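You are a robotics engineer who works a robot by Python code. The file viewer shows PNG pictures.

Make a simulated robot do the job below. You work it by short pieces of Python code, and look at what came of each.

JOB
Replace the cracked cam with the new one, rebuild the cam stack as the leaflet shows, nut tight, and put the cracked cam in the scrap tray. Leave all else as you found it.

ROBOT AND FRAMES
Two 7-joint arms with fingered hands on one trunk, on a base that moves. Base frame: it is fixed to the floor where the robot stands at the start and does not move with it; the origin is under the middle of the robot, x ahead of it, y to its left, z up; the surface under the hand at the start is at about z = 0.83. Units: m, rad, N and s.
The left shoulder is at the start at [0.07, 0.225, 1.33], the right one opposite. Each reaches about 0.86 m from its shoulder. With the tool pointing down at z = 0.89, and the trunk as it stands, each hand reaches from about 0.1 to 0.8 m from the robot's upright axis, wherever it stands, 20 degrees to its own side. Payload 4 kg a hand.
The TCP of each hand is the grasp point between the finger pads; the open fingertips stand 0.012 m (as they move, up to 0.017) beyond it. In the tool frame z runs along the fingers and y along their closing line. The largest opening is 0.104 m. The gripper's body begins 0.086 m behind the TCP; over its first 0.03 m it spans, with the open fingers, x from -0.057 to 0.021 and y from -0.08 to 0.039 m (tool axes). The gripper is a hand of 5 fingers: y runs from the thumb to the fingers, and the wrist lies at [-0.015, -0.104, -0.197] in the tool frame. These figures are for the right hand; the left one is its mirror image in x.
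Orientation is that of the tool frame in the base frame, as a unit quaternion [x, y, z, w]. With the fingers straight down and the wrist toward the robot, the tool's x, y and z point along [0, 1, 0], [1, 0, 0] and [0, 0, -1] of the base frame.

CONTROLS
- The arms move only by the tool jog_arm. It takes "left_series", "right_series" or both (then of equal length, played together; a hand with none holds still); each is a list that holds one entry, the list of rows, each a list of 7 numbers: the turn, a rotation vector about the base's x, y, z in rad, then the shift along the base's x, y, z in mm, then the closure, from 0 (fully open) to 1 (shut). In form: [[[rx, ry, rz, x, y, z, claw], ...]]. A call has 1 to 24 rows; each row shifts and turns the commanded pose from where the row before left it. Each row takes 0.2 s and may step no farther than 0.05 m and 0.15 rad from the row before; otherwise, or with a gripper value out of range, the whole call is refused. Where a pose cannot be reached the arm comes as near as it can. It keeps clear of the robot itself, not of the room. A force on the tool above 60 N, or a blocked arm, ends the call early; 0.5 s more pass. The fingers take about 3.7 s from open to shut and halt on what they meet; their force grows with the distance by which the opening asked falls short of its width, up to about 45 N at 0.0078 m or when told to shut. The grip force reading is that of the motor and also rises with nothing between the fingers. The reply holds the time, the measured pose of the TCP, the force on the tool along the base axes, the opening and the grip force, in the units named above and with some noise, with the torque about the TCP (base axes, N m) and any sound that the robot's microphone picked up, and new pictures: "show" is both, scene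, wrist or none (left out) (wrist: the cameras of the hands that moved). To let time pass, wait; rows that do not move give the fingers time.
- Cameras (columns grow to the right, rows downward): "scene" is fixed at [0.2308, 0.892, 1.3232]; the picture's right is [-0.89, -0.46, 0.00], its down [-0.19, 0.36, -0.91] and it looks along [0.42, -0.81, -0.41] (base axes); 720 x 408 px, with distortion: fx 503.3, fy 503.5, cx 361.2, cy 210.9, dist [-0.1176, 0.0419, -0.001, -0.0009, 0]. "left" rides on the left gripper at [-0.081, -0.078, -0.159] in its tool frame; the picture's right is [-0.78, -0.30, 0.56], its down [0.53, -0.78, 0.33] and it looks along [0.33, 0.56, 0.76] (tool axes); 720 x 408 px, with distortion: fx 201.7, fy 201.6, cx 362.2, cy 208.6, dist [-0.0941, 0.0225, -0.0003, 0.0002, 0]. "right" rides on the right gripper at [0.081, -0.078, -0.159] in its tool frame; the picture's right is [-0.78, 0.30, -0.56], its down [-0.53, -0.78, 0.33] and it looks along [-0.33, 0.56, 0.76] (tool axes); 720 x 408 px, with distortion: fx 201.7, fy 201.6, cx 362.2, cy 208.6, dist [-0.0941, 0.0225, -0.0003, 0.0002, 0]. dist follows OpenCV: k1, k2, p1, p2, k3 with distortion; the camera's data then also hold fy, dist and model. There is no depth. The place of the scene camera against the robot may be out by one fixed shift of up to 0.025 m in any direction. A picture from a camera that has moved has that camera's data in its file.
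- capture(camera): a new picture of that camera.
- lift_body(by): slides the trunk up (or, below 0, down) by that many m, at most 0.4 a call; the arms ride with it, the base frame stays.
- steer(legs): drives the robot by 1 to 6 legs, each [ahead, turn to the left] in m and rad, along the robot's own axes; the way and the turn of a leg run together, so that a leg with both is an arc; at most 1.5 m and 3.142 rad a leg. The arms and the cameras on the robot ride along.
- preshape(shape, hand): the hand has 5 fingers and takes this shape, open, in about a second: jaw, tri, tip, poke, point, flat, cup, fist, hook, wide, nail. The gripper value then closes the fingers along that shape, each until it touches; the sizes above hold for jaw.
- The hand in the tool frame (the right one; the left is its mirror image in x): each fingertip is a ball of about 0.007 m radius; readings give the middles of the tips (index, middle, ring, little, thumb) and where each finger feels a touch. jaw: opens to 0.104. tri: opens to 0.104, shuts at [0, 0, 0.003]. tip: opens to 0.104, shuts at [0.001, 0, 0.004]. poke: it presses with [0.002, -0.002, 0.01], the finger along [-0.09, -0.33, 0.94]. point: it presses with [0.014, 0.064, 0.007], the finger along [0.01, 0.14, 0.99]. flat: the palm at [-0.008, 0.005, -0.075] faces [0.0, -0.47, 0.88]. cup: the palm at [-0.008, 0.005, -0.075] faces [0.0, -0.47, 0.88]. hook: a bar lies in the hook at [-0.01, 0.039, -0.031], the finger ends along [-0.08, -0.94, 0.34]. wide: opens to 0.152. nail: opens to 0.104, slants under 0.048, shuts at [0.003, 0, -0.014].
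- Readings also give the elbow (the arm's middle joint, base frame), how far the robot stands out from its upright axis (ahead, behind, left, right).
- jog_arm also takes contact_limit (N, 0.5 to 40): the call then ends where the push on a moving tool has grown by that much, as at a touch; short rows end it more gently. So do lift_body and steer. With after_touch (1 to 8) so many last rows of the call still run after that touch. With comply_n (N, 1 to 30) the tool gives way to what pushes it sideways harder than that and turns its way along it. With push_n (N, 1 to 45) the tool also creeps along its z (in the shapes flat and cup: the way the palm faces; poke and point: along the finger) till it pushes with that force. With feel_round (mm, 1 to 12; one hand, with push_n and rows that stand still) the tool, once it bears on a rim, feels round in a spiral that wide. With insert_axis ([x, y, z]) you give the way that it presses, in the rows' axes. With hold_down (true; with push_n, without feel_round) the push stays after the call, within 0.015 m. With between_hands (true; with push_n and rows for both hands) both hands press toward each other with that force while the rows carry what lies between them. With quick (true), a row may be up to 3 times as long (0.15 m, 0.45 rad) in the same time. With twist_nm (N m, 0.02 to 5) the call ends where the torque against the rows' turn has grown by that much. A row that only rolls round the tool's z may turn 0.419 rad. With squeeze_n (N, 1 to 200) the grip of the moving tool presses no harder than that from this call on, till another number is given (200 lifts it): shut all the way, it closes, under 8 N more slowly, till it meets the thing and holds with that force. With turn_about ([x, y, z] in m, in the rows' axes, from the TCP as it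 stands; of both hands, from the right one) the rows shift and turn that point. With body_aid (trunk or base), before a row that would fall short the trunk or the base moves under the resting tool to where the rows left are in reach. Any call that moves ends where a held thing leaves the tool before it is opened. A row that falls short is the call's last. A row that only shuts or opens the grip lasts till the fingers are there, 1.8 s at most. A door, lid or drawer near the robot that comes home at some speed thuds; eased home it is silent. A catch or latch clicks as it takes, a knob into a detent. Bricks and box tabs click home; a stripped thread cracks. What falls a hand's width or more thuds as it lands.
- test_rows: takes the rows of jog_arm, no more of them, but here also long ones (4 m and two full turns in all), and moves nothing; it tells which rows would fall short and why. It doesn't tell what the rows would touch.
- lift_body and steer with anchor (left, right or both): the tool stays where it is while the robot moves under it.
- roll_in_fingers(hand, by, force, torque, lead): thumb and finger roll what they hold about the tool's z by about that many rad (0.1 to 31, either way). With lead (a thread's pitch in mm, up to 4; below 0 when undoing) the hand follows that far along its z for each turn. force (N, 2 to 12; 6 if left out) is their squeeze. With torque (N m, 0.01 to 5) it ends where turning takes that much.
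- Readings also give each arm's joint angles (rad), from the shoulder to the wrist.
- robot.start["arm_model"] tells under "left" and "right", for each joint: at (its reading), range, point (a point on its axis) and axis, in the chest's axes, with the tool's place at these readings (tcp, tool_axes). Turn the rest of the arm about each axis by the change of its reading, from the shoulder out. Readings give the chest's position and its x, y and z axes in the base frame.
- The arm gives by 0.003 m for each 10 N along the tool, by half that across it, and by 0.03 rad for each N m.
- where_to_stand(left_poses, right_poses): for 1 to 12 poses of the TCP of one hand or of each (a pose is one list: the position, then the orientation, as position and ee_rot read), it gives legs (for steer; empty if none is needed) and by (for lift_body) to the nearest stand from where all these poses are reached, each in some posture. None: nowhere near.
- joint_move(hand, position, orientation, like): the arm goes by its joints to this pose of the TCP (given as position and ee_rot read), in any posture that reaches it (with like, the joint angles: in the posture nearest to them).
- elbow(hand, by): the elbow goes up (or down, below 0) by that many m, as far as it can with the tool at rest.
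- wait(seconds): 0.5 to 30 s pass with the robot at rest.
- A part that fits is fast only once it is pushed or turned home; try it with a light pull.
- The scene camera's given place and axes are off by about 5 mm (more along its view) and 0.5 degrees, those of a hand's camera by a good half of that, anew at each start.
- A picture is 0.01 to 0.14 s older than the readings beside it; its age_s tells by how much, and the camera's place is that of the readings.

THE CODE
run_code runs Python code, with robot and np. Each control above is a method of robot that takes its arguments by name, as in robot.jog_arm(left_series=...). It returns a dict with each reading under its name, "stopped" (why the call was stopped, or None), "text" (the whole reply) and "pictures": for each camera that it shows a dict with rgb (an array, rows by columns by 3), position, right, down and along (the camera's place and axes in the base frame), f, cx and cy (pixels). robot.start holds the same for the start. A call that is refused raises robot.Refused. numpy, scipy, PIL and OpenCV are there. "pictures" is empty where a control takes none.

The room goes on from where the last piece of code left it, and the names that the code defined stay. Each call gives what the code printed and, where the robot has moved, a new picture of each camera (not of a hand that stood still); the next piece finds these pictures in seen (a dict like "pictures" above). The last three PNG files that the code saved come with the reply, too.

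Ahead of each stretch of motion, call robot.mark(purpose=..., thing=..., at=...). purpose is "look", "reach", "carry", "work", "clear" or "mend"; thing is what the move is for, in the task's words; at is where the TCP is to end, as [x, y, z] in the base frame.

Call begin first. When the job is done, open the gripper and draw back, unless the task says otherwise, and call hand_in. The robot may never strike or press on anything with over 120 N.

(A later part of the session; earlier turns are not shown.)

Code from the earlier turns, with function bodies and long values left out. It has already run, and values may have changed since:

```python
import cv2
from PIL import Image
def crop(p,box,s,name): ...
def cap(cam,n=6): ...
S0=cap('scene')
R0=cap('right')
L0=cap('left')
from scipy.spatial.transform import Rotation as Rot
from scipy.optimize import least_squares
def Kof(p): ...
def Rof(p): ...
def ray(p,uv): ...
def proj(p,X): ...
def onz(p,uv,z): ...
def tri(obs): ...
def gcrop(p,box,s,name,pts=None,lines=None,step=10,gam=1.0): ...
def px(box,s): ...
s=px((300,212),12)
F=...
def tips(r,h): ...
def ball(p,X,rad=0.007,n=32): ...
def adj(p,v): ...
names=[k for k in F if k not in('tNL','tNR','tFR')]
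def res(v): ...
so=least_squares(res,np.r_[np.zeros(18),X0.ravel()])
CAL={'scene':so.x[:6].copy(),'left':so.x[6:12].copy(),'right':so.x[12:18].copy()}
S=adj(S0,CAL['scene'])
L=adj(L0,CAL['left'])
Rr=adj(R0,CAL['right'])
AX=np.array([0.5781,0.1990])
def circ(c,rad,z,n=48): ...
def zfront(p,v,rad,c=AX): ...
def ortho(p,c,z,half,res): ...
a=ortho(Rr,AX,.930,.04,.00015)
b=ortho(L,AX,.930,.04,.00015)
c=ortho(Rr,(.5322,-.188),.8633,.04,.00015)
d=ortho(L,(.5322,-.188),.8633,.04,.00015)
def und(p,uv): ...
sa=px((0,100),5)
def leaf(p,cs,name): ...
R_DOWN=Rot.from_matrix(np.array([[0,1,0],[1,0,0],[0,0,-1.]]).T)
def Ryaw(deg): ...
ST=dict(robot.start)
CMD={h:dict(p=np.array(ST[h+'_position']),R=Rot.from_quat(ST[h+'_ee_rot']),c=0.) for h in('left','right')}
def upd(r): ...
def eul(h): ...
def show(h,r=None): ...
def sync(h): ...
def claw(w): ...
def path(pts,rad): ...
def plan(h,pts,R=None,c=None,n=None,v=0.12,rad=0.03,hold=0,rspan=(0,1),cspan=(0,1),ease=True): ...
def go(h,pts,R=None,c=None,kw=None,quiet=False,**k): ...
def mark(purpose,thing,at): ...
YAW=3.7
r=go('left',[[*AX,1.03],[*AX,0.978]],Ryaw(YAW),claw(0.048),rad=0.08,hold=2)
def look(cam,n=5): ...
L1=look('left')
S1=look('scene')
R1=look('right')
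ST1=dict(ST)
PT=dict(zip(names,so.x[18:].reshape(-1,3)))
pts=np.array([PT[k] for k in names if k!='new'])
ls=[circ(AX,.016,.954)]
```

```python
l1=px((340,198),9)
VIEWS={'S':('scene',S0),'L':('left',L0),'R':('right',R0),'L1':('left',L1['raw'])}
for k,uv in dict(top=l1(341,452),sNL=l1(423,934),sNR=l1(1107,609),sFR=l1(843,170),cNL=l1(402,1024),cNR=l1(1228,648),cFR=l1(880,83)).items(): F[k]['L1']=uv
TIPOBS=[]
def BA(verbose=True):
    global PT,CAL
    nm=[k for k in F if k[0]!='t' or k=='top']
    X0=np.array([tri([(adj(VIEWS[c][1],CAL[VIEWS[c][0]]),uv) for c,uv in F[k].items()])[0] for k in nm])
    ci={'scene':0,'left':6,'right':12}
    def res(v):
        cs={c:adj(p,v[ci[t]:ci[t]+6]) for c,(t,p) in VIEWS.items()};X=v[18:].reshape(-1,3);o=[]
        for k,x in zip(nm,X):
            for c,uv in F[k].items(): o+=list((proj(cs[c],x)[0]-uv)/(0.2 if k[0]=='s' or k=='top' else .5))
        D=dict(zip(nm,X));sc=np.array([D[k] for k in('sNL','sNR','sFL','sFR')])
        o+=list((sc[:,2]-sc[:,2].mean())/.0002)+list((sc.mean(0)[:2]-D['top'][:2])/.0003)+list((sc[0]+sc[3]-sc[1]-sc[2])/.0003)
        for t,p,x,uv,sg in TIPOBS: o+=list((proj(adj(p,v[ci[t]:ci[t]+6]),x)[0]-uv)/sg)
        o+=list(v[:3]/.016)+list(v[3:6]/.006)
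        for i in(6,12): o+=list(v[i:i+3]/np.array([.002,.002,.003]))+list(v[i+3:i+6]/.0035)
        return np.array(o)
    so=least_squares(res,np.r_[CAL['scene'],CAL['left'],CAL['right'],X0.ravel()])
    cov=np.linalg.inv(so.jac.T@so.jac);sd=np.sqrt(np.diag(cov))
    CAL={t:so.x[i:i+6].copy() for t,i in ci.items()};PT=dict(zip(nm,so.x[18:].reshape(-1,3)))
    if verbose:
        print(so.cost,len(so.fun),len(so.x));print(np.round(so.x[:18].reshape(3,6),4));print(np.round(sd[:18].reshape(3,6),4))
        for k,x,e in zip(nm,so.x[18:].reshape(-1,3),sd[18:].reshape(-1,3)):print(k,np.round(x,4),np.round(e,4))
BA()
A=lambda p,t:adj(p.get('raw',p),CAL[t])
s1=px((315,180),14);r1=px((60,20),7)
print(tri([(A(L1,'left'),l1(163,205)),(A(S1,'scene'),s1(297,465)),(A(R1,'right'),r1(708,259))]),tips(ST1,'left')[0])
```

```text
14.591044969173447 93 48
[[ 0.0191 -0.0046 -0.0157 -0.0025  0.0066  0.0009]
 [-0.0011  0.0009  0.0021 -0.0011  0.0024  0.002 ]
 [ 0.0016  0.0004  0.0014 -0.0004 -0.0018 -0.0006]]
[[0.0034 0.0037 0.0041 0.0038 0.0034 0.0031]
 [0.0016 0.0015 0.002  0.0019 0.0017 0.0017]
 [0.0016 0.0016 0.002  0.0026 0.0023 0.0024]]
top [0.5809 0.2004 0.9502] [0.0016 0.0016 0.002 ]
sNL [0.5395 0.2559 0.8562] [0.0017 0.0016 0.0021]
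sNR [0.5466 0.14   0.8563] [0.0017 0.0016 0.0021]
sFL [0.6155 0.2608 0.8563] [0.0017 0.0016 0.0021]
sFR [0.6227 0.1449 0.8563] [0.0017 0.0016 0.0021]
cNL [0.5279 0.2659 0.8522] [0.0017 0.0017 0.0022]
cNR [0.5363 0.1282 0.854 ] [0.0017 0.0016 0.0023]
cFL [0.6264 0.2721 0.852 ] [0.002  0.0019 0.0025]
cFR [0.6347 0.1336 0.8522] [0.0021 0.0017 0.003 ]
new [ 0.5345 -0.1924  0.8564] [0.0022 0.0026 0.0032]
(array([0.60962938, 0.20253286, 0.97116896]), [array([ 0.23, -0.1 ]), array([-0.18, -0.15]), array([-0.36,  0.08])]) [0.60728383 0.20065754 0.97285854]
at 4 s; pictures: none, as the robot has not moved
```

```python
t1=tips(ST1,'left')[0]
lb=px((290,165),7);rb=px((300,165),7);tl=tips(robot.start,'left');tr=tips(robot.start,'right')
TIPOBS=[('left',L1['raw'],t1,l1(163,205),.7),('scene',S1['raw'],t1,s1(297,465),.6),('right',R1['raw'],t1,r1(708,259),1.),
 ('left',L0,tl[0],lb(455,226),.8),('left',L0,tl[1],lb(375,285),.8),('left',L0,tl[2],lb(282,322),.8),
 ('right',R0,tr[0],rb(478,212),.8),('right',R0,tr[1],rb(556,272),.8),('right',R0,tr[2],rb(648,313),.8)]
BA()
S=A(S0,'scene');AX=PT['top'][:2].copy()
for nm,b,rad in [('nut top',220,.016),('nut bot',292,.016),('sp top',310,.018),('sp bot',378,.018),('g top',415,.026),('g bot',470,.026),('y top',487,.026),('y bot',545,.026),('b top',560,.025),('b bot',612,.025),('r top',628,.025),('r bot',685,.025),('w top',700,.026),('w bot',755,.026),('collar bot',810,.021)]:
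    print(nm,zfront(S,s(615,b)[1],rad,AX))
```

```text
18.199091373555838 111 48
[[ 0.0206 -0.0051 -0.0146 -0.0015  0.0071  0.002 ]
 [-0.0001  0.0013  0.0004  0.0003  0.002   0.0022]
 [ 0.0017  0.0007  0.0009 -0.0016 -0.0012 -0.0009]]
[[0.003  0.0033 0.0036 0.0037 0.0033 0.003 ]
 [0.0005 0.0005 0.0009 0.0017 0.0016 0.0015]
 [0.0007 0.0007 0.001  0.0024 0.0022 0.0015]]
top [0.5796 0.199  0.9513] [0.0006 0.0005 0.0007]
sNL [0.5384 0.2544 0.8575] [0.0006 0.0006 0.0009]
sNR [0.5454 0.1388 0.8576] [0.0006 0.0005 0.0009]
sFL [0.6143 0.2593 0.8576] [0.0007 0.0006 0.0009]
sFR [0.6214 0.1436 0.8577] [0.0006 0.0005 0.0009]
cNL [0.5268 0.2644 0.8534] [0.0007 0.0008 0.0011]
cNR [0.535  0.127  0.8554] [0.0007 0.0006 0.0013]
cFL [0.6251 0.2706 0.8534] [0.0013 0.0012 0.0016]
cFR [0.6332 0.1323 0.8538] [0.0014 0.0007 0.0022]
new [ 0.5327 -0.1926  0.8584] [0.0013 0.0019 0.0024]
nut top 0.9522999999999999
nut bot 0.9408
sp top 0.9389
sp bot 0.9279999999999999
g top 0.9262
g bot 0.9173
y top 0.9145
y bot 0.905
b top 0.9018999999999999
b bot 0.8933
r top 0.8906
r bot 0.881
w top 0.8791
w bot 0.8696999999999999
collar bot 0.8571
at 4 s; pictures: none, as the robot has not moved
```

```python
mark('reach','nut',[*AX,0.951])
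r=go('left',[[AX[0],AX[1]-.0003,0.9512]],hold=2,n=4)
S2=look('scene');L2=look('left')
gcrop(S2,(315,195,390,270),14,'a.png',lines=[ball(S2,x) for x in tips(ST,'left')[[0,4]]])
gcrop(L2,(340,198,490,322),9,'b.png',pts=np.array([PT[k] for k in PT if k!='new']))
```

```text
t 4.9 left p [0.5771, 0.2001, 0.9503] ypr [3.4  0.08 0.08] F [0.3, -0.9, 0.9] T [0.0, 0.0, 0.01] w 0.0468 g 0.1 stop None
   tips [[0.0002, 0.0313, 0.0042], [0.0084, -0.0042, -0.0475], [0.0255, -0.0075, -0.0551], [0.0364, -0.0077, -0.0625], [0.0012, -0.0321, 0.0026]] {'left_mean force': [-0.09, 0.36, -0.25], "left joints allow a turn about the tool's z of": [3.316, -1.745]}
at 5 s; pictures: scene, left, a.png, b.png
```

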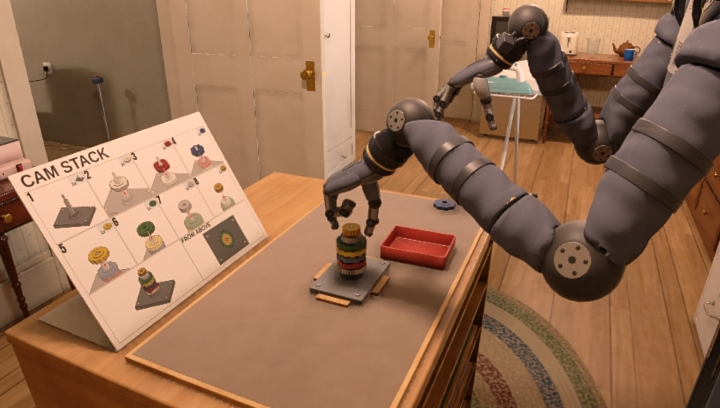

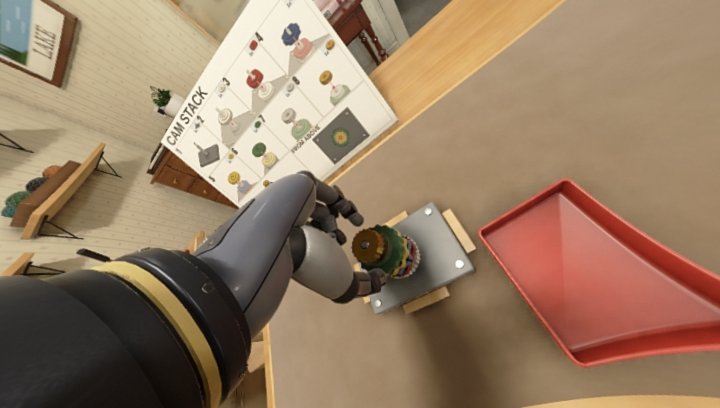

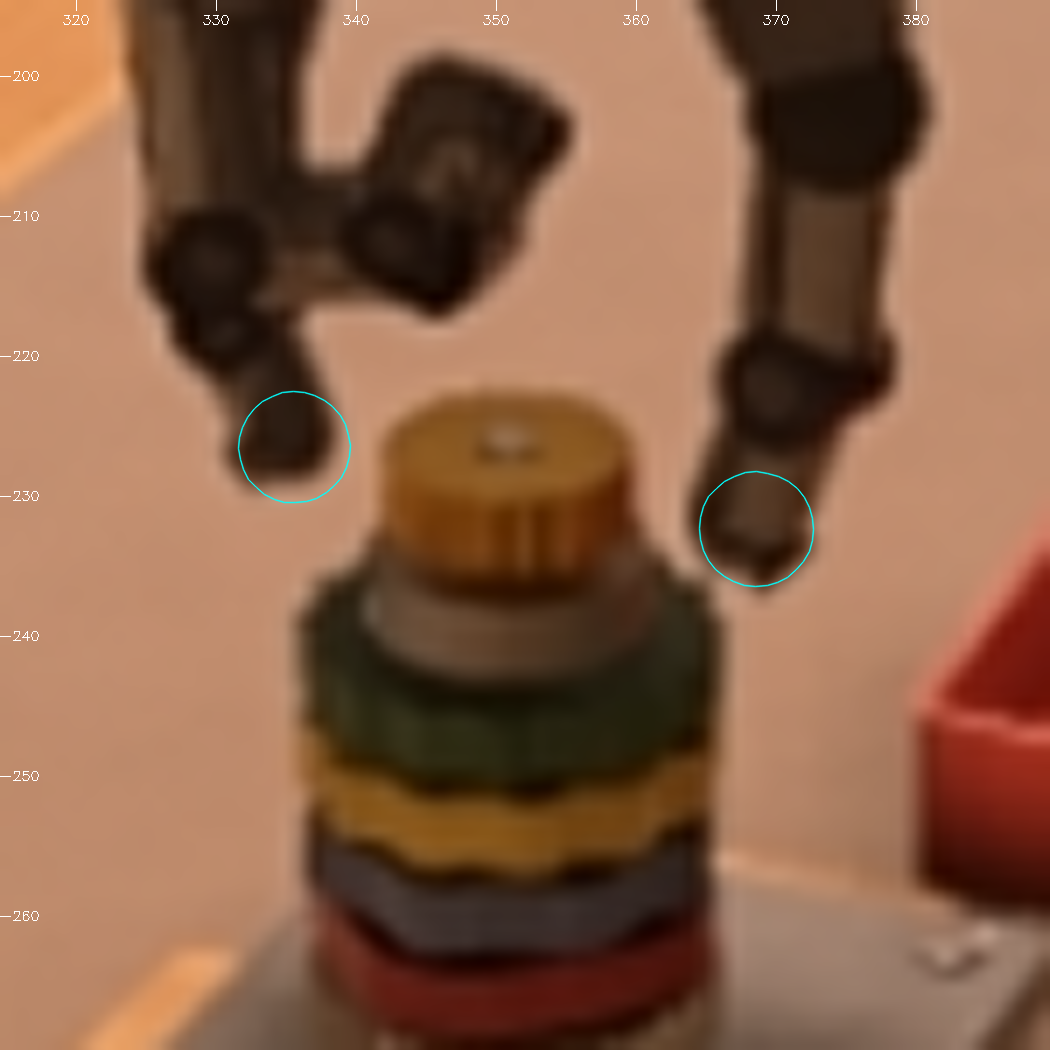

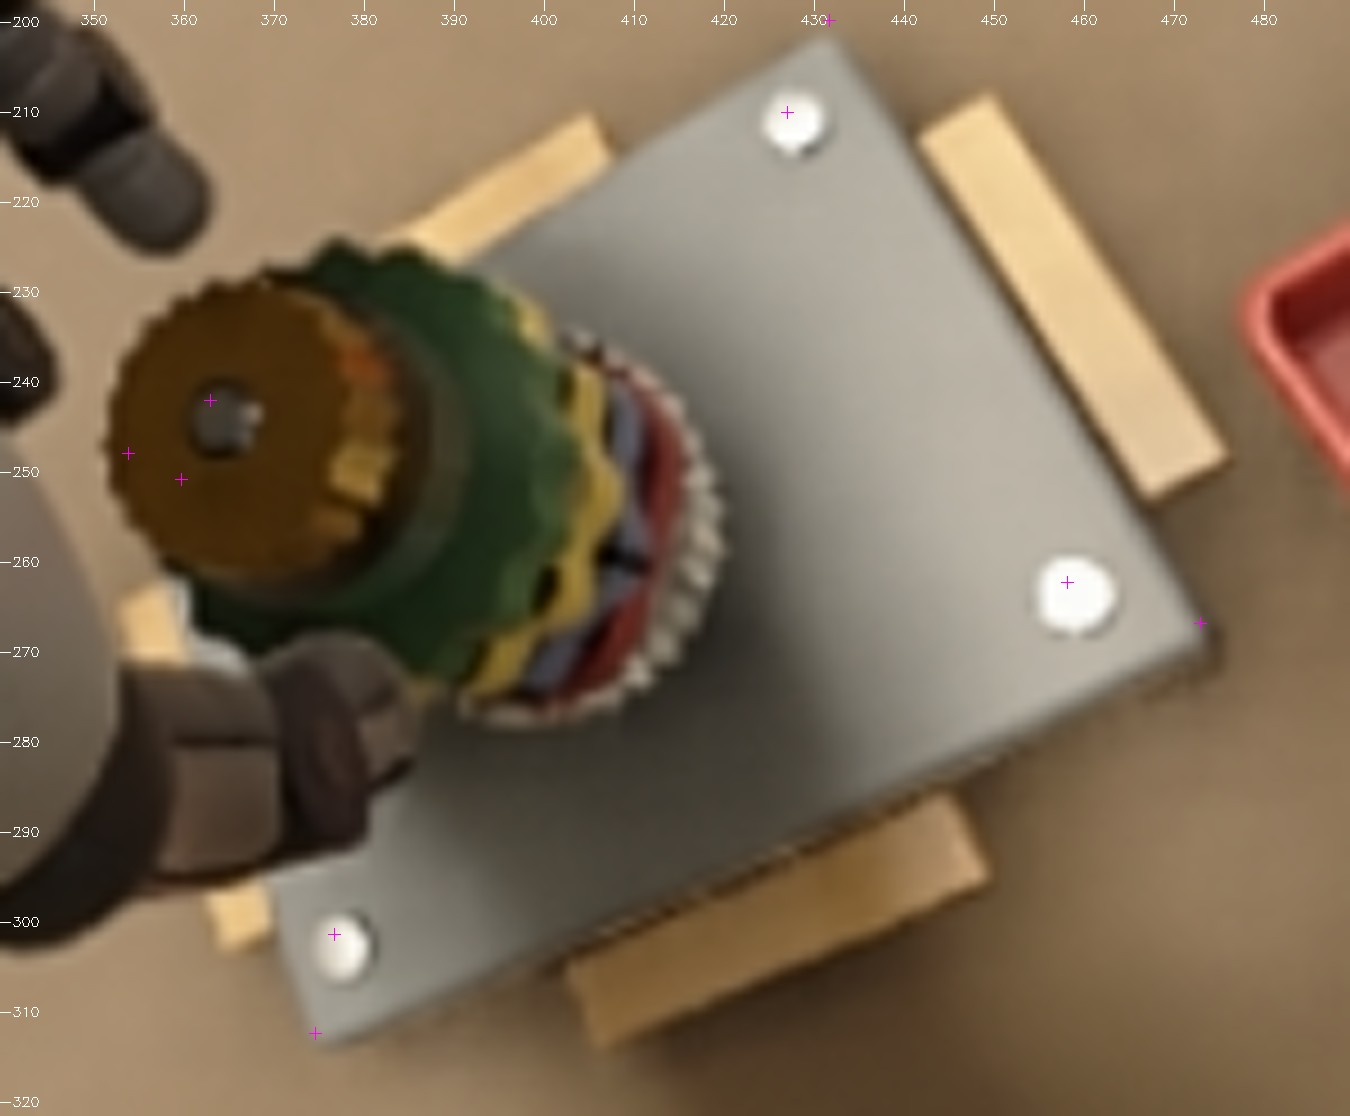

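```python
ST2=dict(ST);R2=look('right')
VIEWS['L2']=('left',L2['raw'])
for k,uv in dict(top=l1(222,421),sNL=l1(342,947),sNR=l1(1075,594),sFR=l1(793,120),cNL=l1(322,1052),cNR=l1(1208,640),cFR=l1(828,33)).items(): F[k]['L2']=uv
CAMT={'left':np.array([-0.081,-0.078,-0.159]),'right':np.array([0.081,-0.078,-0.159])}
CAMR={}
for h,p in(('left',L0),('right',R0)):
    Rt=Rot.from_quat(robot.start[h+'_ee_rot']).as_matrix();CAMR[h]=Rt.T@Rof(p);print(h,Rt.T@(p['position']-robot.start[h+'_position']))
for p,st in((L1,ST1),(L2,ST2)):
    Rt=Rof(p['raw'])@CAMR['left'].T;print(Rt.T@(p['raw']['position']-st['left_position']),(Rot.from_matrix(Rt)*R_DOWN.inv()).as_euler('zyx',degrees=True))
for i in range(4):
    r=robot.capture(camera='left');print(r['pictures']['left']['position'],r['pictures']['left']['along'])
print(r.keys())
gcrop(R2,(90,40,200,150),11,'c.png',lines=[ball(R2,x) for x in tips(ST,'left')[[0,4]]])
```

```text
left [-0.0814 -0.0792 -0.1598]
right [ 0.0789 -0.0797 -0.1583]
[-0.08198946 -0.07831463 -0.15943402] [ 3.59399238 -0.02838453  0.13040462]
[-0.08260206 -0.078376   -0.15886835] [3.59533263 0.12321968 0.01643821]
[0.5044 0.1127 1.1093] [ 0.5315  0.3687 -0.7626]
[0.5044 0.1127 1.1093] [ 0.5315  0.3687 -0.7626]
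[0.5044 0.1127 1.1093] [ 0.5315  0.3687 -0.7626]
[0.5044 0.1127 1.1093] [ 0.5315  0.3687 -0.7626]
dict_keys(['stopped', 'text', 'taken', 'pictures'])
at 5 s; pictures: c.png
```

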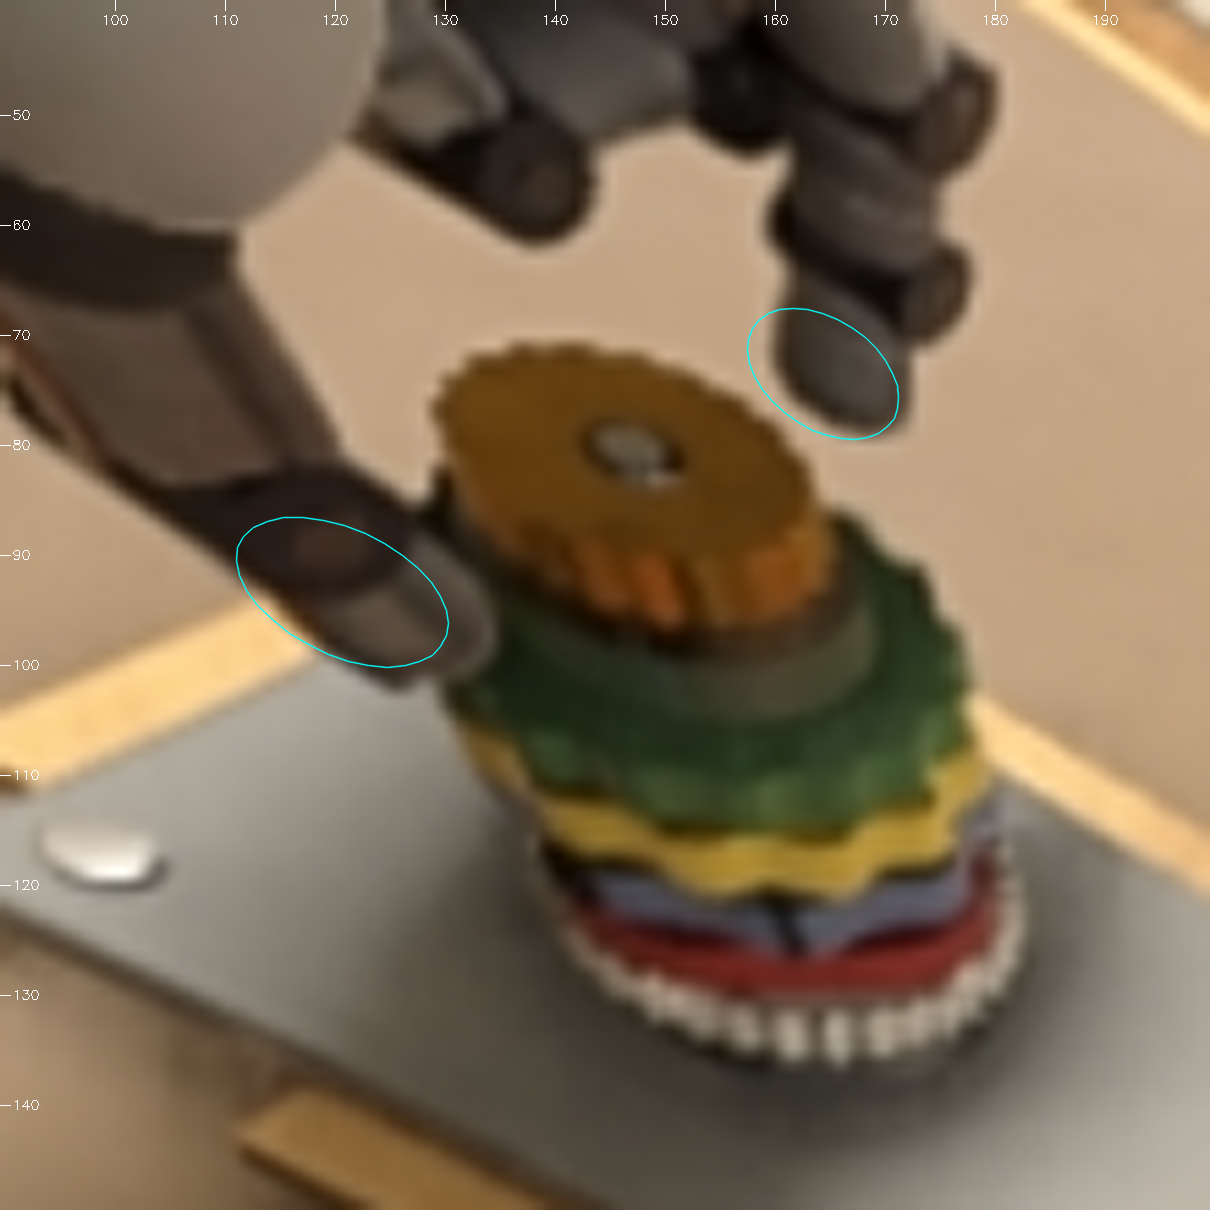

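```python
mark('work','nut',[*AX,0.953])
r=upd(robot.roll_in_fingers(hand='left',by=-6.28,force=9,torque=0.5,lead=-1.25));print(r['text'])
S3=look('scene');L3=look('left');R3=look('right')
gcrop(S3,(315,195,390,270),14,'a.png',lines=[ball(S3,x) for x in tips(ST,'left')[[0,4]]])
gcrop(L3,(340,198,490,322),9,'b.png',pts=np.array([PT[k] for k in PT if k!='new']))
gcrop(R3,(90,40,200,150),11,'c.png')
```

```text
clock: 35.2
left_position: [0.5794, 0.2003, 0.9514]
left_ee_rot: [0.685, 0.729, -0.002, 0.0]
left_force: [0.0, 0.7, -1.0]
left_mean force: [0.12, -0.03, -0.43]
left_ft_torque: [-0.02, -0.01, -0.01]
left_width: 0.0396
left_grip_force: 0.0
left_shape: tip
left_fingertips: [[0.0002, 0.0274, 0.0039], [0.0089, -0.003, -0.0478], [0.025, -0.0073, -0.0561], [0.0359, -0.0088, -0.0642], [0.0, -0.028, 0.0033]]
left_joint angles: [0.4, 0.361, -0.407, 1.744, 0.194, -1.388, 0.508]
left_elbow: [0.2066, 0.3355, 1.0511]
right_position: [0.4789, -0.1083, 1.0774]
right_ee_rot: [0.707, 0.707, 0.0, 0.0]
right_force: [-0.4, -0.5, 0.1]
right_mean force: [-0.26, 0.1, 0.23]
right_ft_torque: [-0.02, -0.01, -0.03]
right_width: 0.1039
right_grip_force: 0.0
right_shape: jaw
right_fingertips: [[0.0059, 0.0591, 0.003], [-0.0113, 0.0582, 0.0046], [-0.0276, 0.059, -0.0001], [-0.0427, 0.0565, -0.019], [0.0002, -0.0589, 0.0024]]
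right_joint angles: [0.415, 0.098, -0.429, 2.206, -0.01, -1.957, 0.435]
right_elbow: [0.2196, -0.2499, 1.0353]
trunk travel left (down, up): [-0.824, 0.116]
robot x, y, heading: [0.0022, -0.0066, 0.0]
stands out: [0.63, 0.27, 0.407, 0.316]
chest position: [0.0006, 0.0012, 1.3298]
chest axes: [[1.0, 0.0, -0.0002], [0.0, 1.0, -0.0001], [0.0002, 0.0001, 1.0]]
fingers rolled: -6.283
strokes: 3
at 35 s; pictures: scene, left, a.png, b.png, c.png
```

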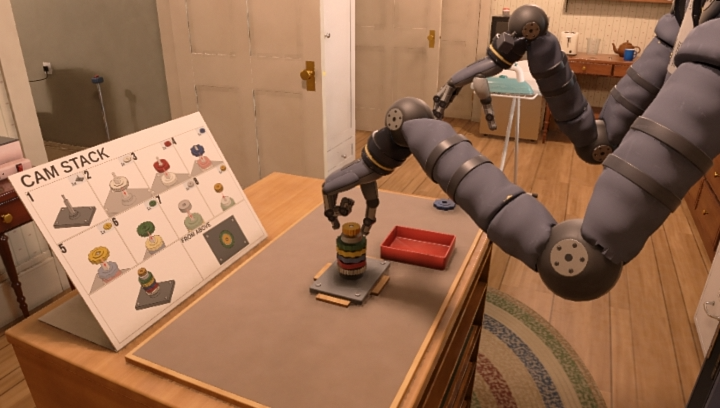

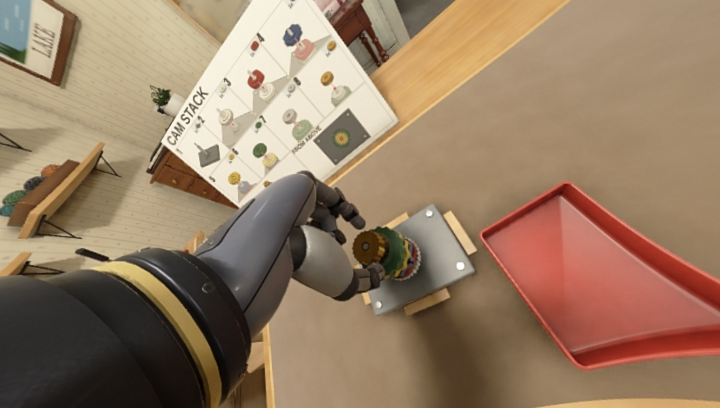

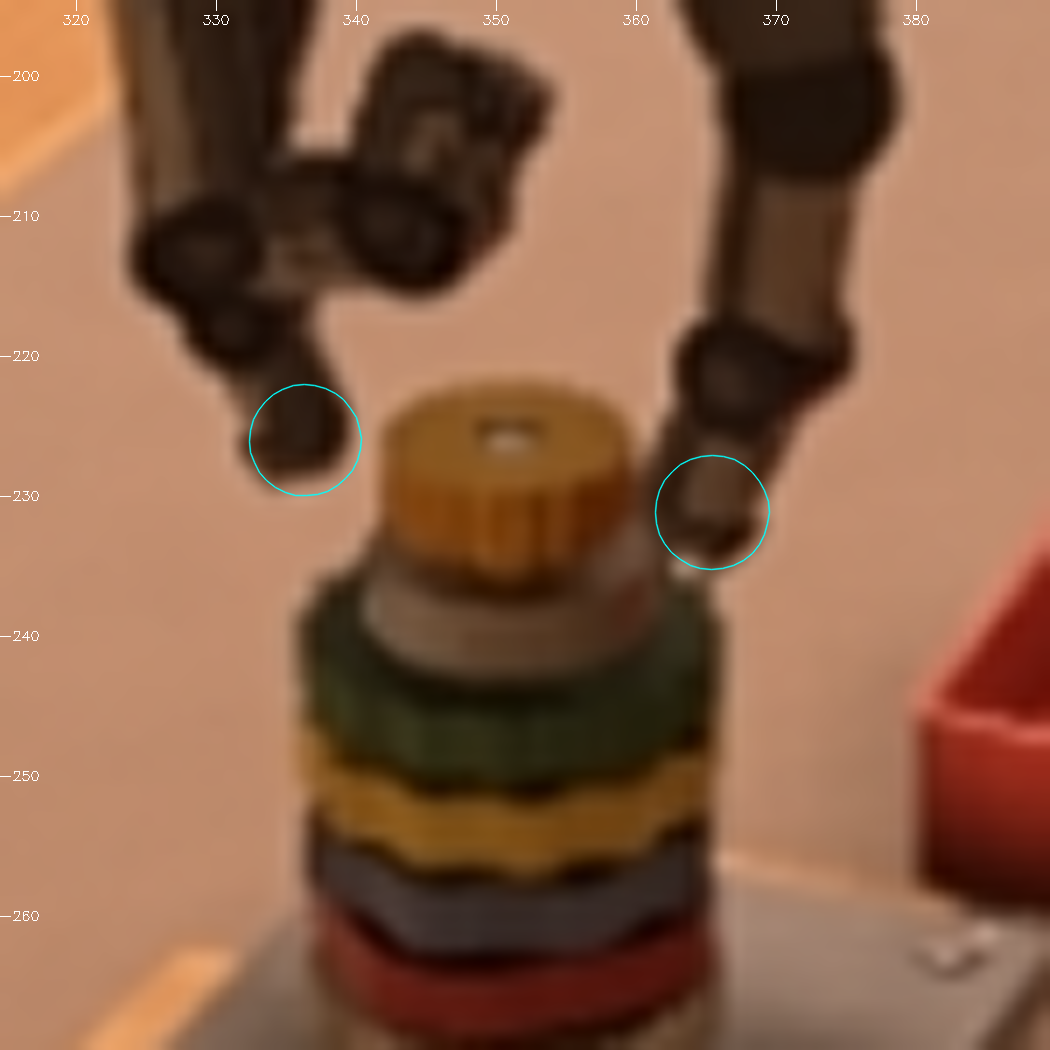

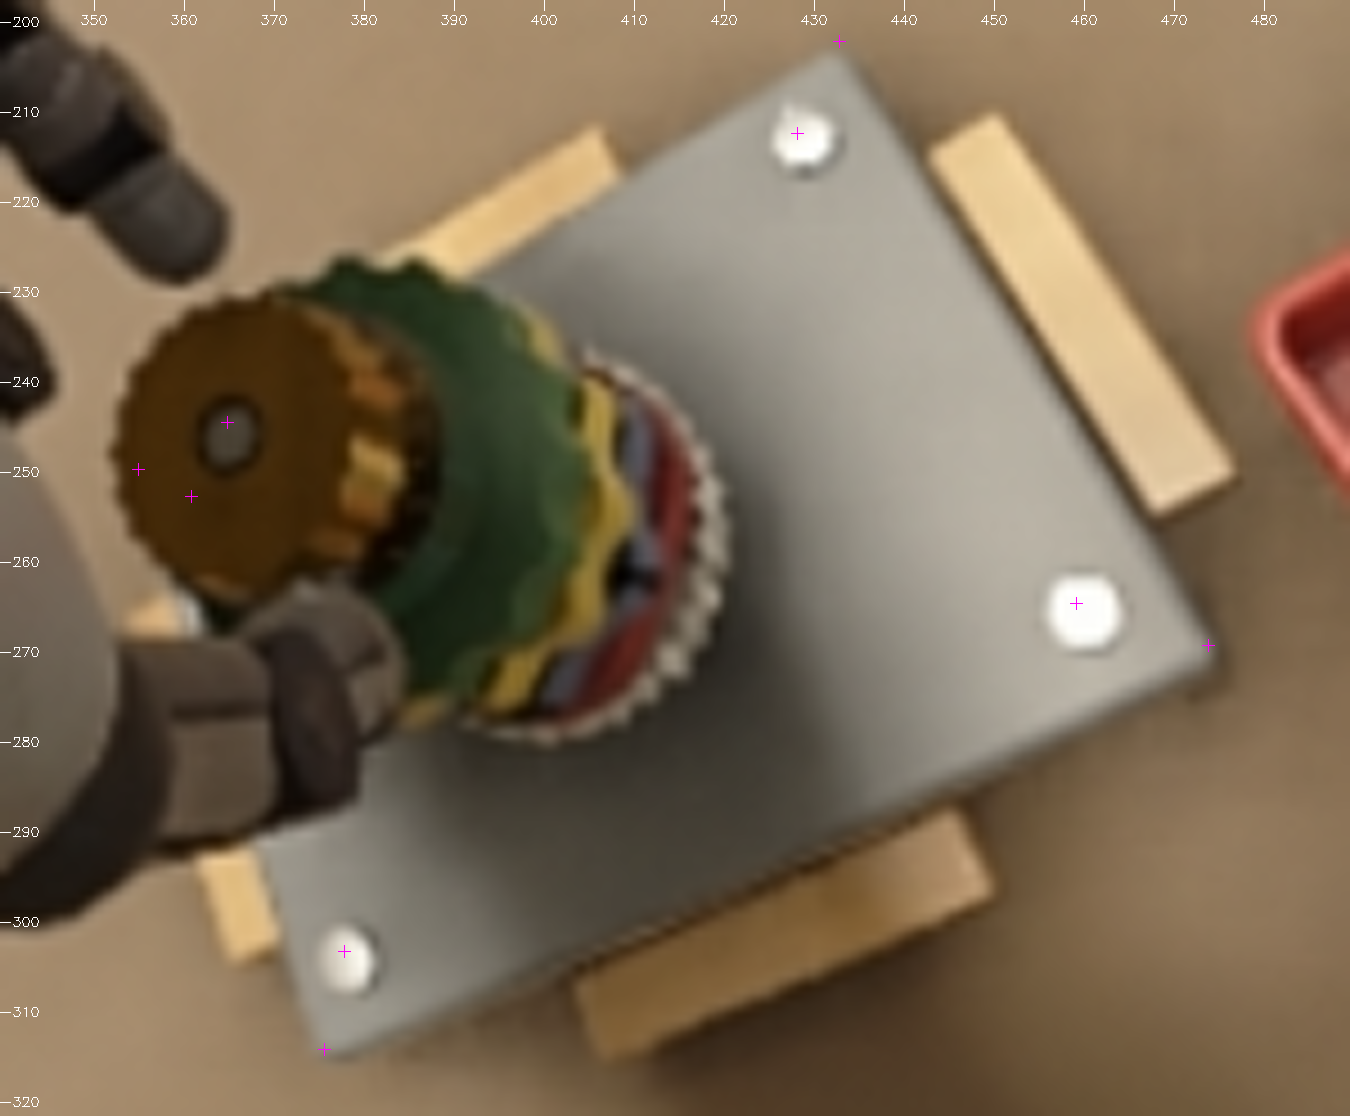

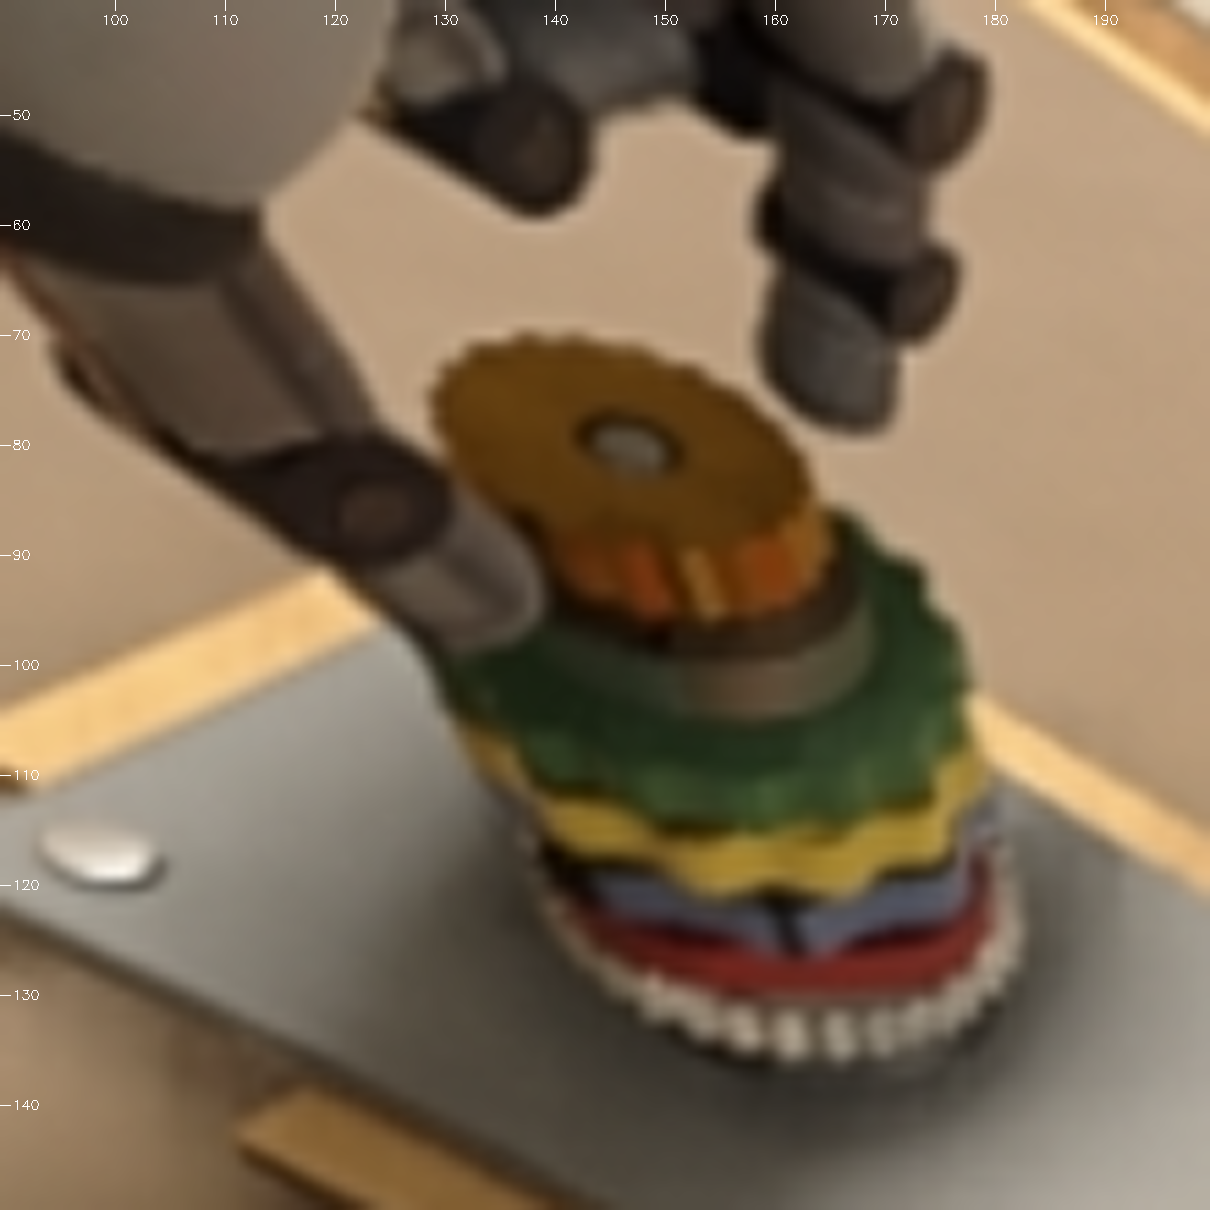

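```python
mark('work','nut',[*AX,0.960])
r=upd(robot.roll_in_fingers(hand='left',by=-31,force=7,lead=-1.5));show('left',r)
def views(tag=None):
    global Sx,Lx,Rx
    Sx=look('scene');Lx=look('left');Rx=look('right')
    gcrop(Sx,(315,190,390,265),12,'a.png')
    gcrop(Lx,(335,193,485,317),8,'b.png',pts=np.array([PT[k] for k in PT if k in('top','sNL','sNR','sFR')]))
    gcrop(Rx,(90,40,200,150),9,'c.png')
views()
```

```text
t 103.5 left p [0.5789, 0.2008, 0.9557] ypr [84.38 -0.56 -0.37] F [0.0, -0.2, 0.6] T [0.0, -0.03, 0.02] w 0.0351 g 0.1 stop None
   tips [[0.0002, 0.025, 0.0038], [0.0089, -0.003, -0.0478], [0.025, -0.0073, -0.0561], [0.036, -0.0089, -0.0625], [-0.0001, -0.0262, 0.0027]] {'left_mean force': [-0.11, -0.09, -0.11], 'fingers rolled': -17.104, 'strokes': 6}
at 103 s; pictures: scene, left, a.png, b.png, c.png
```

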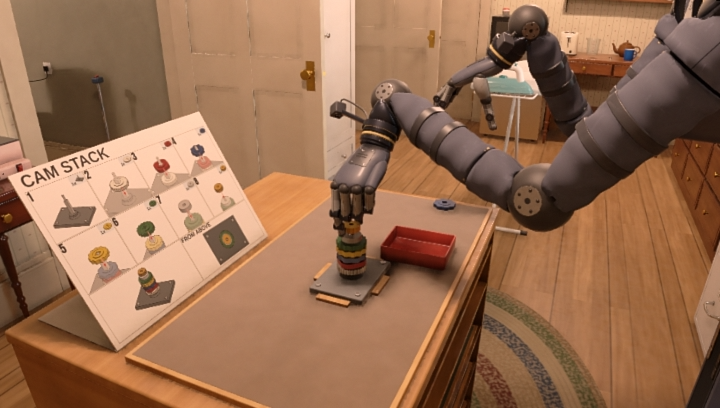

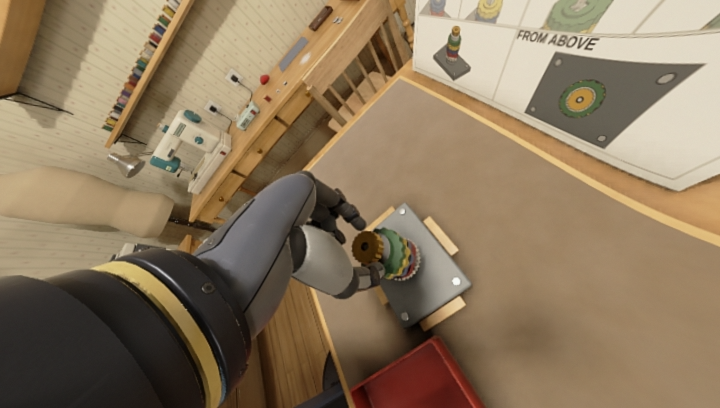

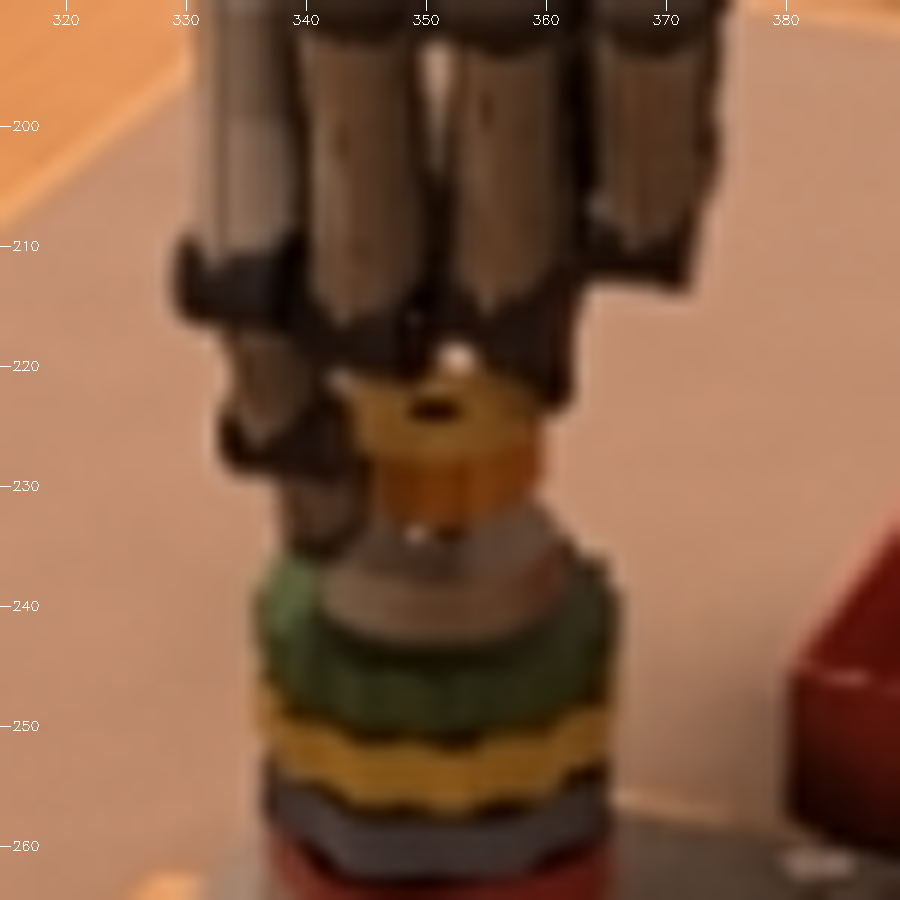

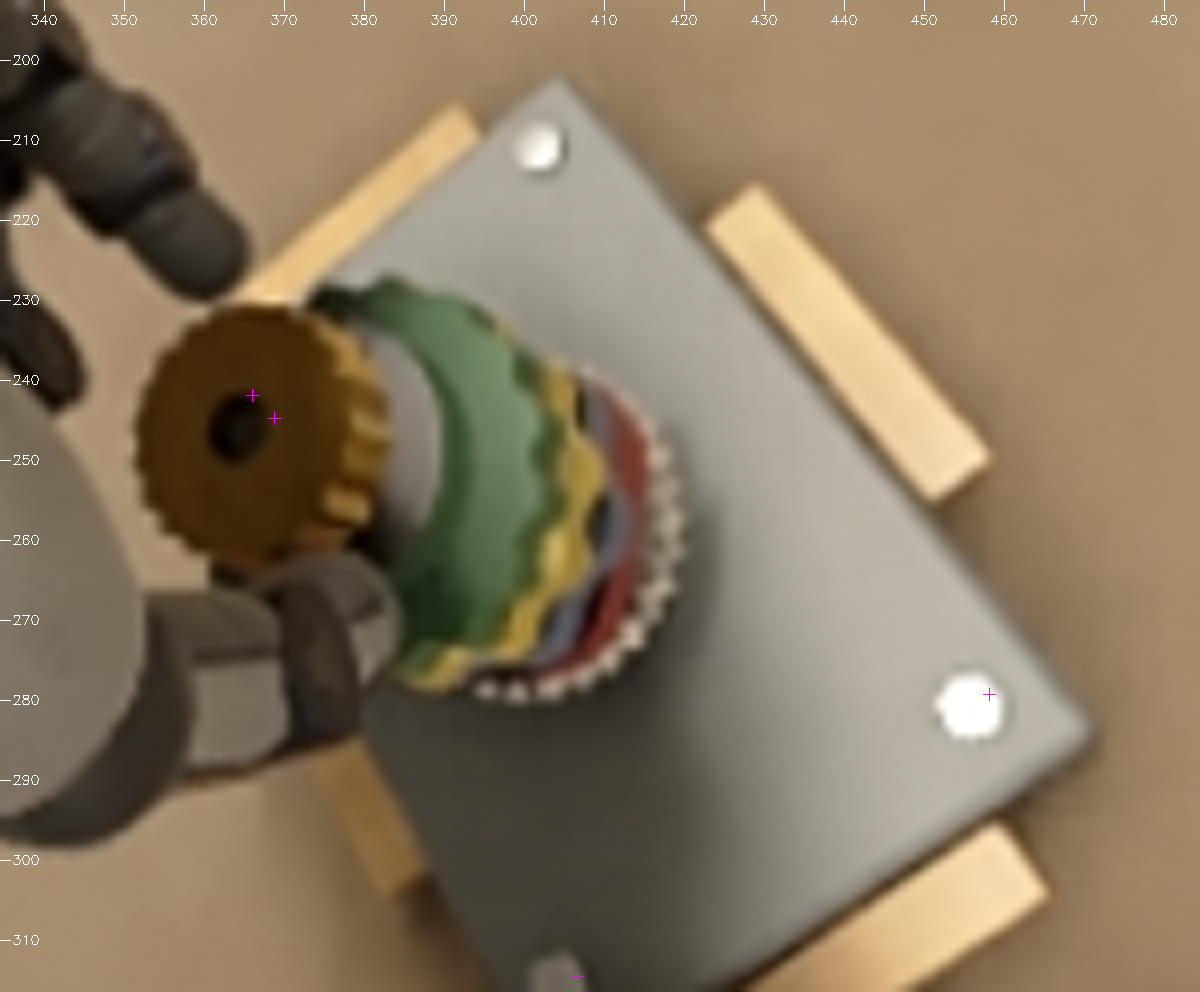

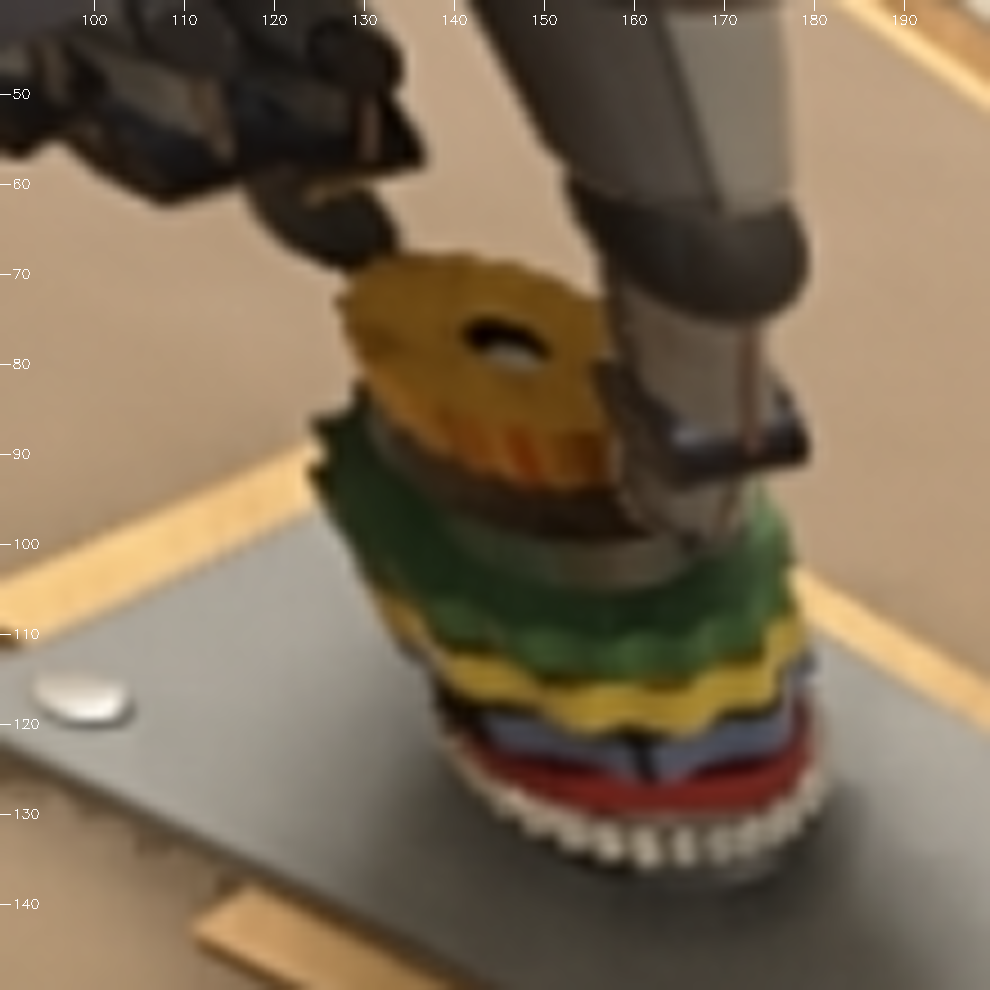

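```python
print(r['text']);L4=Lx;ST4=dict(ST)
gcrop(L4,(340,198,490,332),9,'b.png')
```

```text
clock: 103.5
left_position: [0.5789, 0.2008, 0.9557]
left_ee_rot: [0.049, 0.999, -0.003, 0.005]
left_force: [0.0, -0.2, 0.6]
left_mean force: [-0.11, -0.09, -0.11]
left_ft_torque: [0.0, -0.03, 0.02]
left_width: 0.0351
left_grip_force: 0.1
left_shape: tip
left_fingertips: [[0.0002, 0.025, 0.0038], [0.0089, -0.003, -0.0478], [0.025, -0.0073, -0.0561], [0.036, -0.0089, -0.0625], [-0.0001, -0.0262, 0.0027]]
left_joint angles: [0.604, -0.03, -0.367, 1.339, -0.496, -2.002, 1.593]
left_elbow: [0.2703, 0.2089, 1.0673]
right_position: [0.4789, -0.1084, 1.0774]
right_ee_rot: [0.707, 0.707, 0.0, 0.0]
right_force: [0.0, 0.0, 0.2]
right_mean force: [0.12, 0.15, 0.05]
right_ft_torque: [-0.02, -0.05, -0.02]
right_width: 0.1039
right_grip_force: 0.0
right_shape: jaw
right_fingertips: [[0.0059, 0.0591, 0.003], [-0.0113, 0.0582, 0.0046], [-0.0276, 0.059, -0.0001], [-0.0427, 0.0565, -0.019], [0.0002, -0.0589, 0.0024]]
right_joint angles: [0.417, 0.096, -0.429, 2.206, -0.01, -1.958, 0.435]
right_elbow: [0.2189, -0.2526, 1.0347]
trunk travel left (down, up): [-0.824, 0.116]
robot x, y, heading: [0.0022, -0.0066, 0.0]
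stands out: [0.606, 0.27, 0.308, 0.316]
chest position: [-0.0001, -0.0007, 1.3283]
chest axes: [[1.0, 0.0, -0.0002], [0.0, 1.0, 0.0], [0.0002, 0.0, 1.0]]
fingers rolled: -17.104
strokes: 6
at 103 s; pictures: b.png
```

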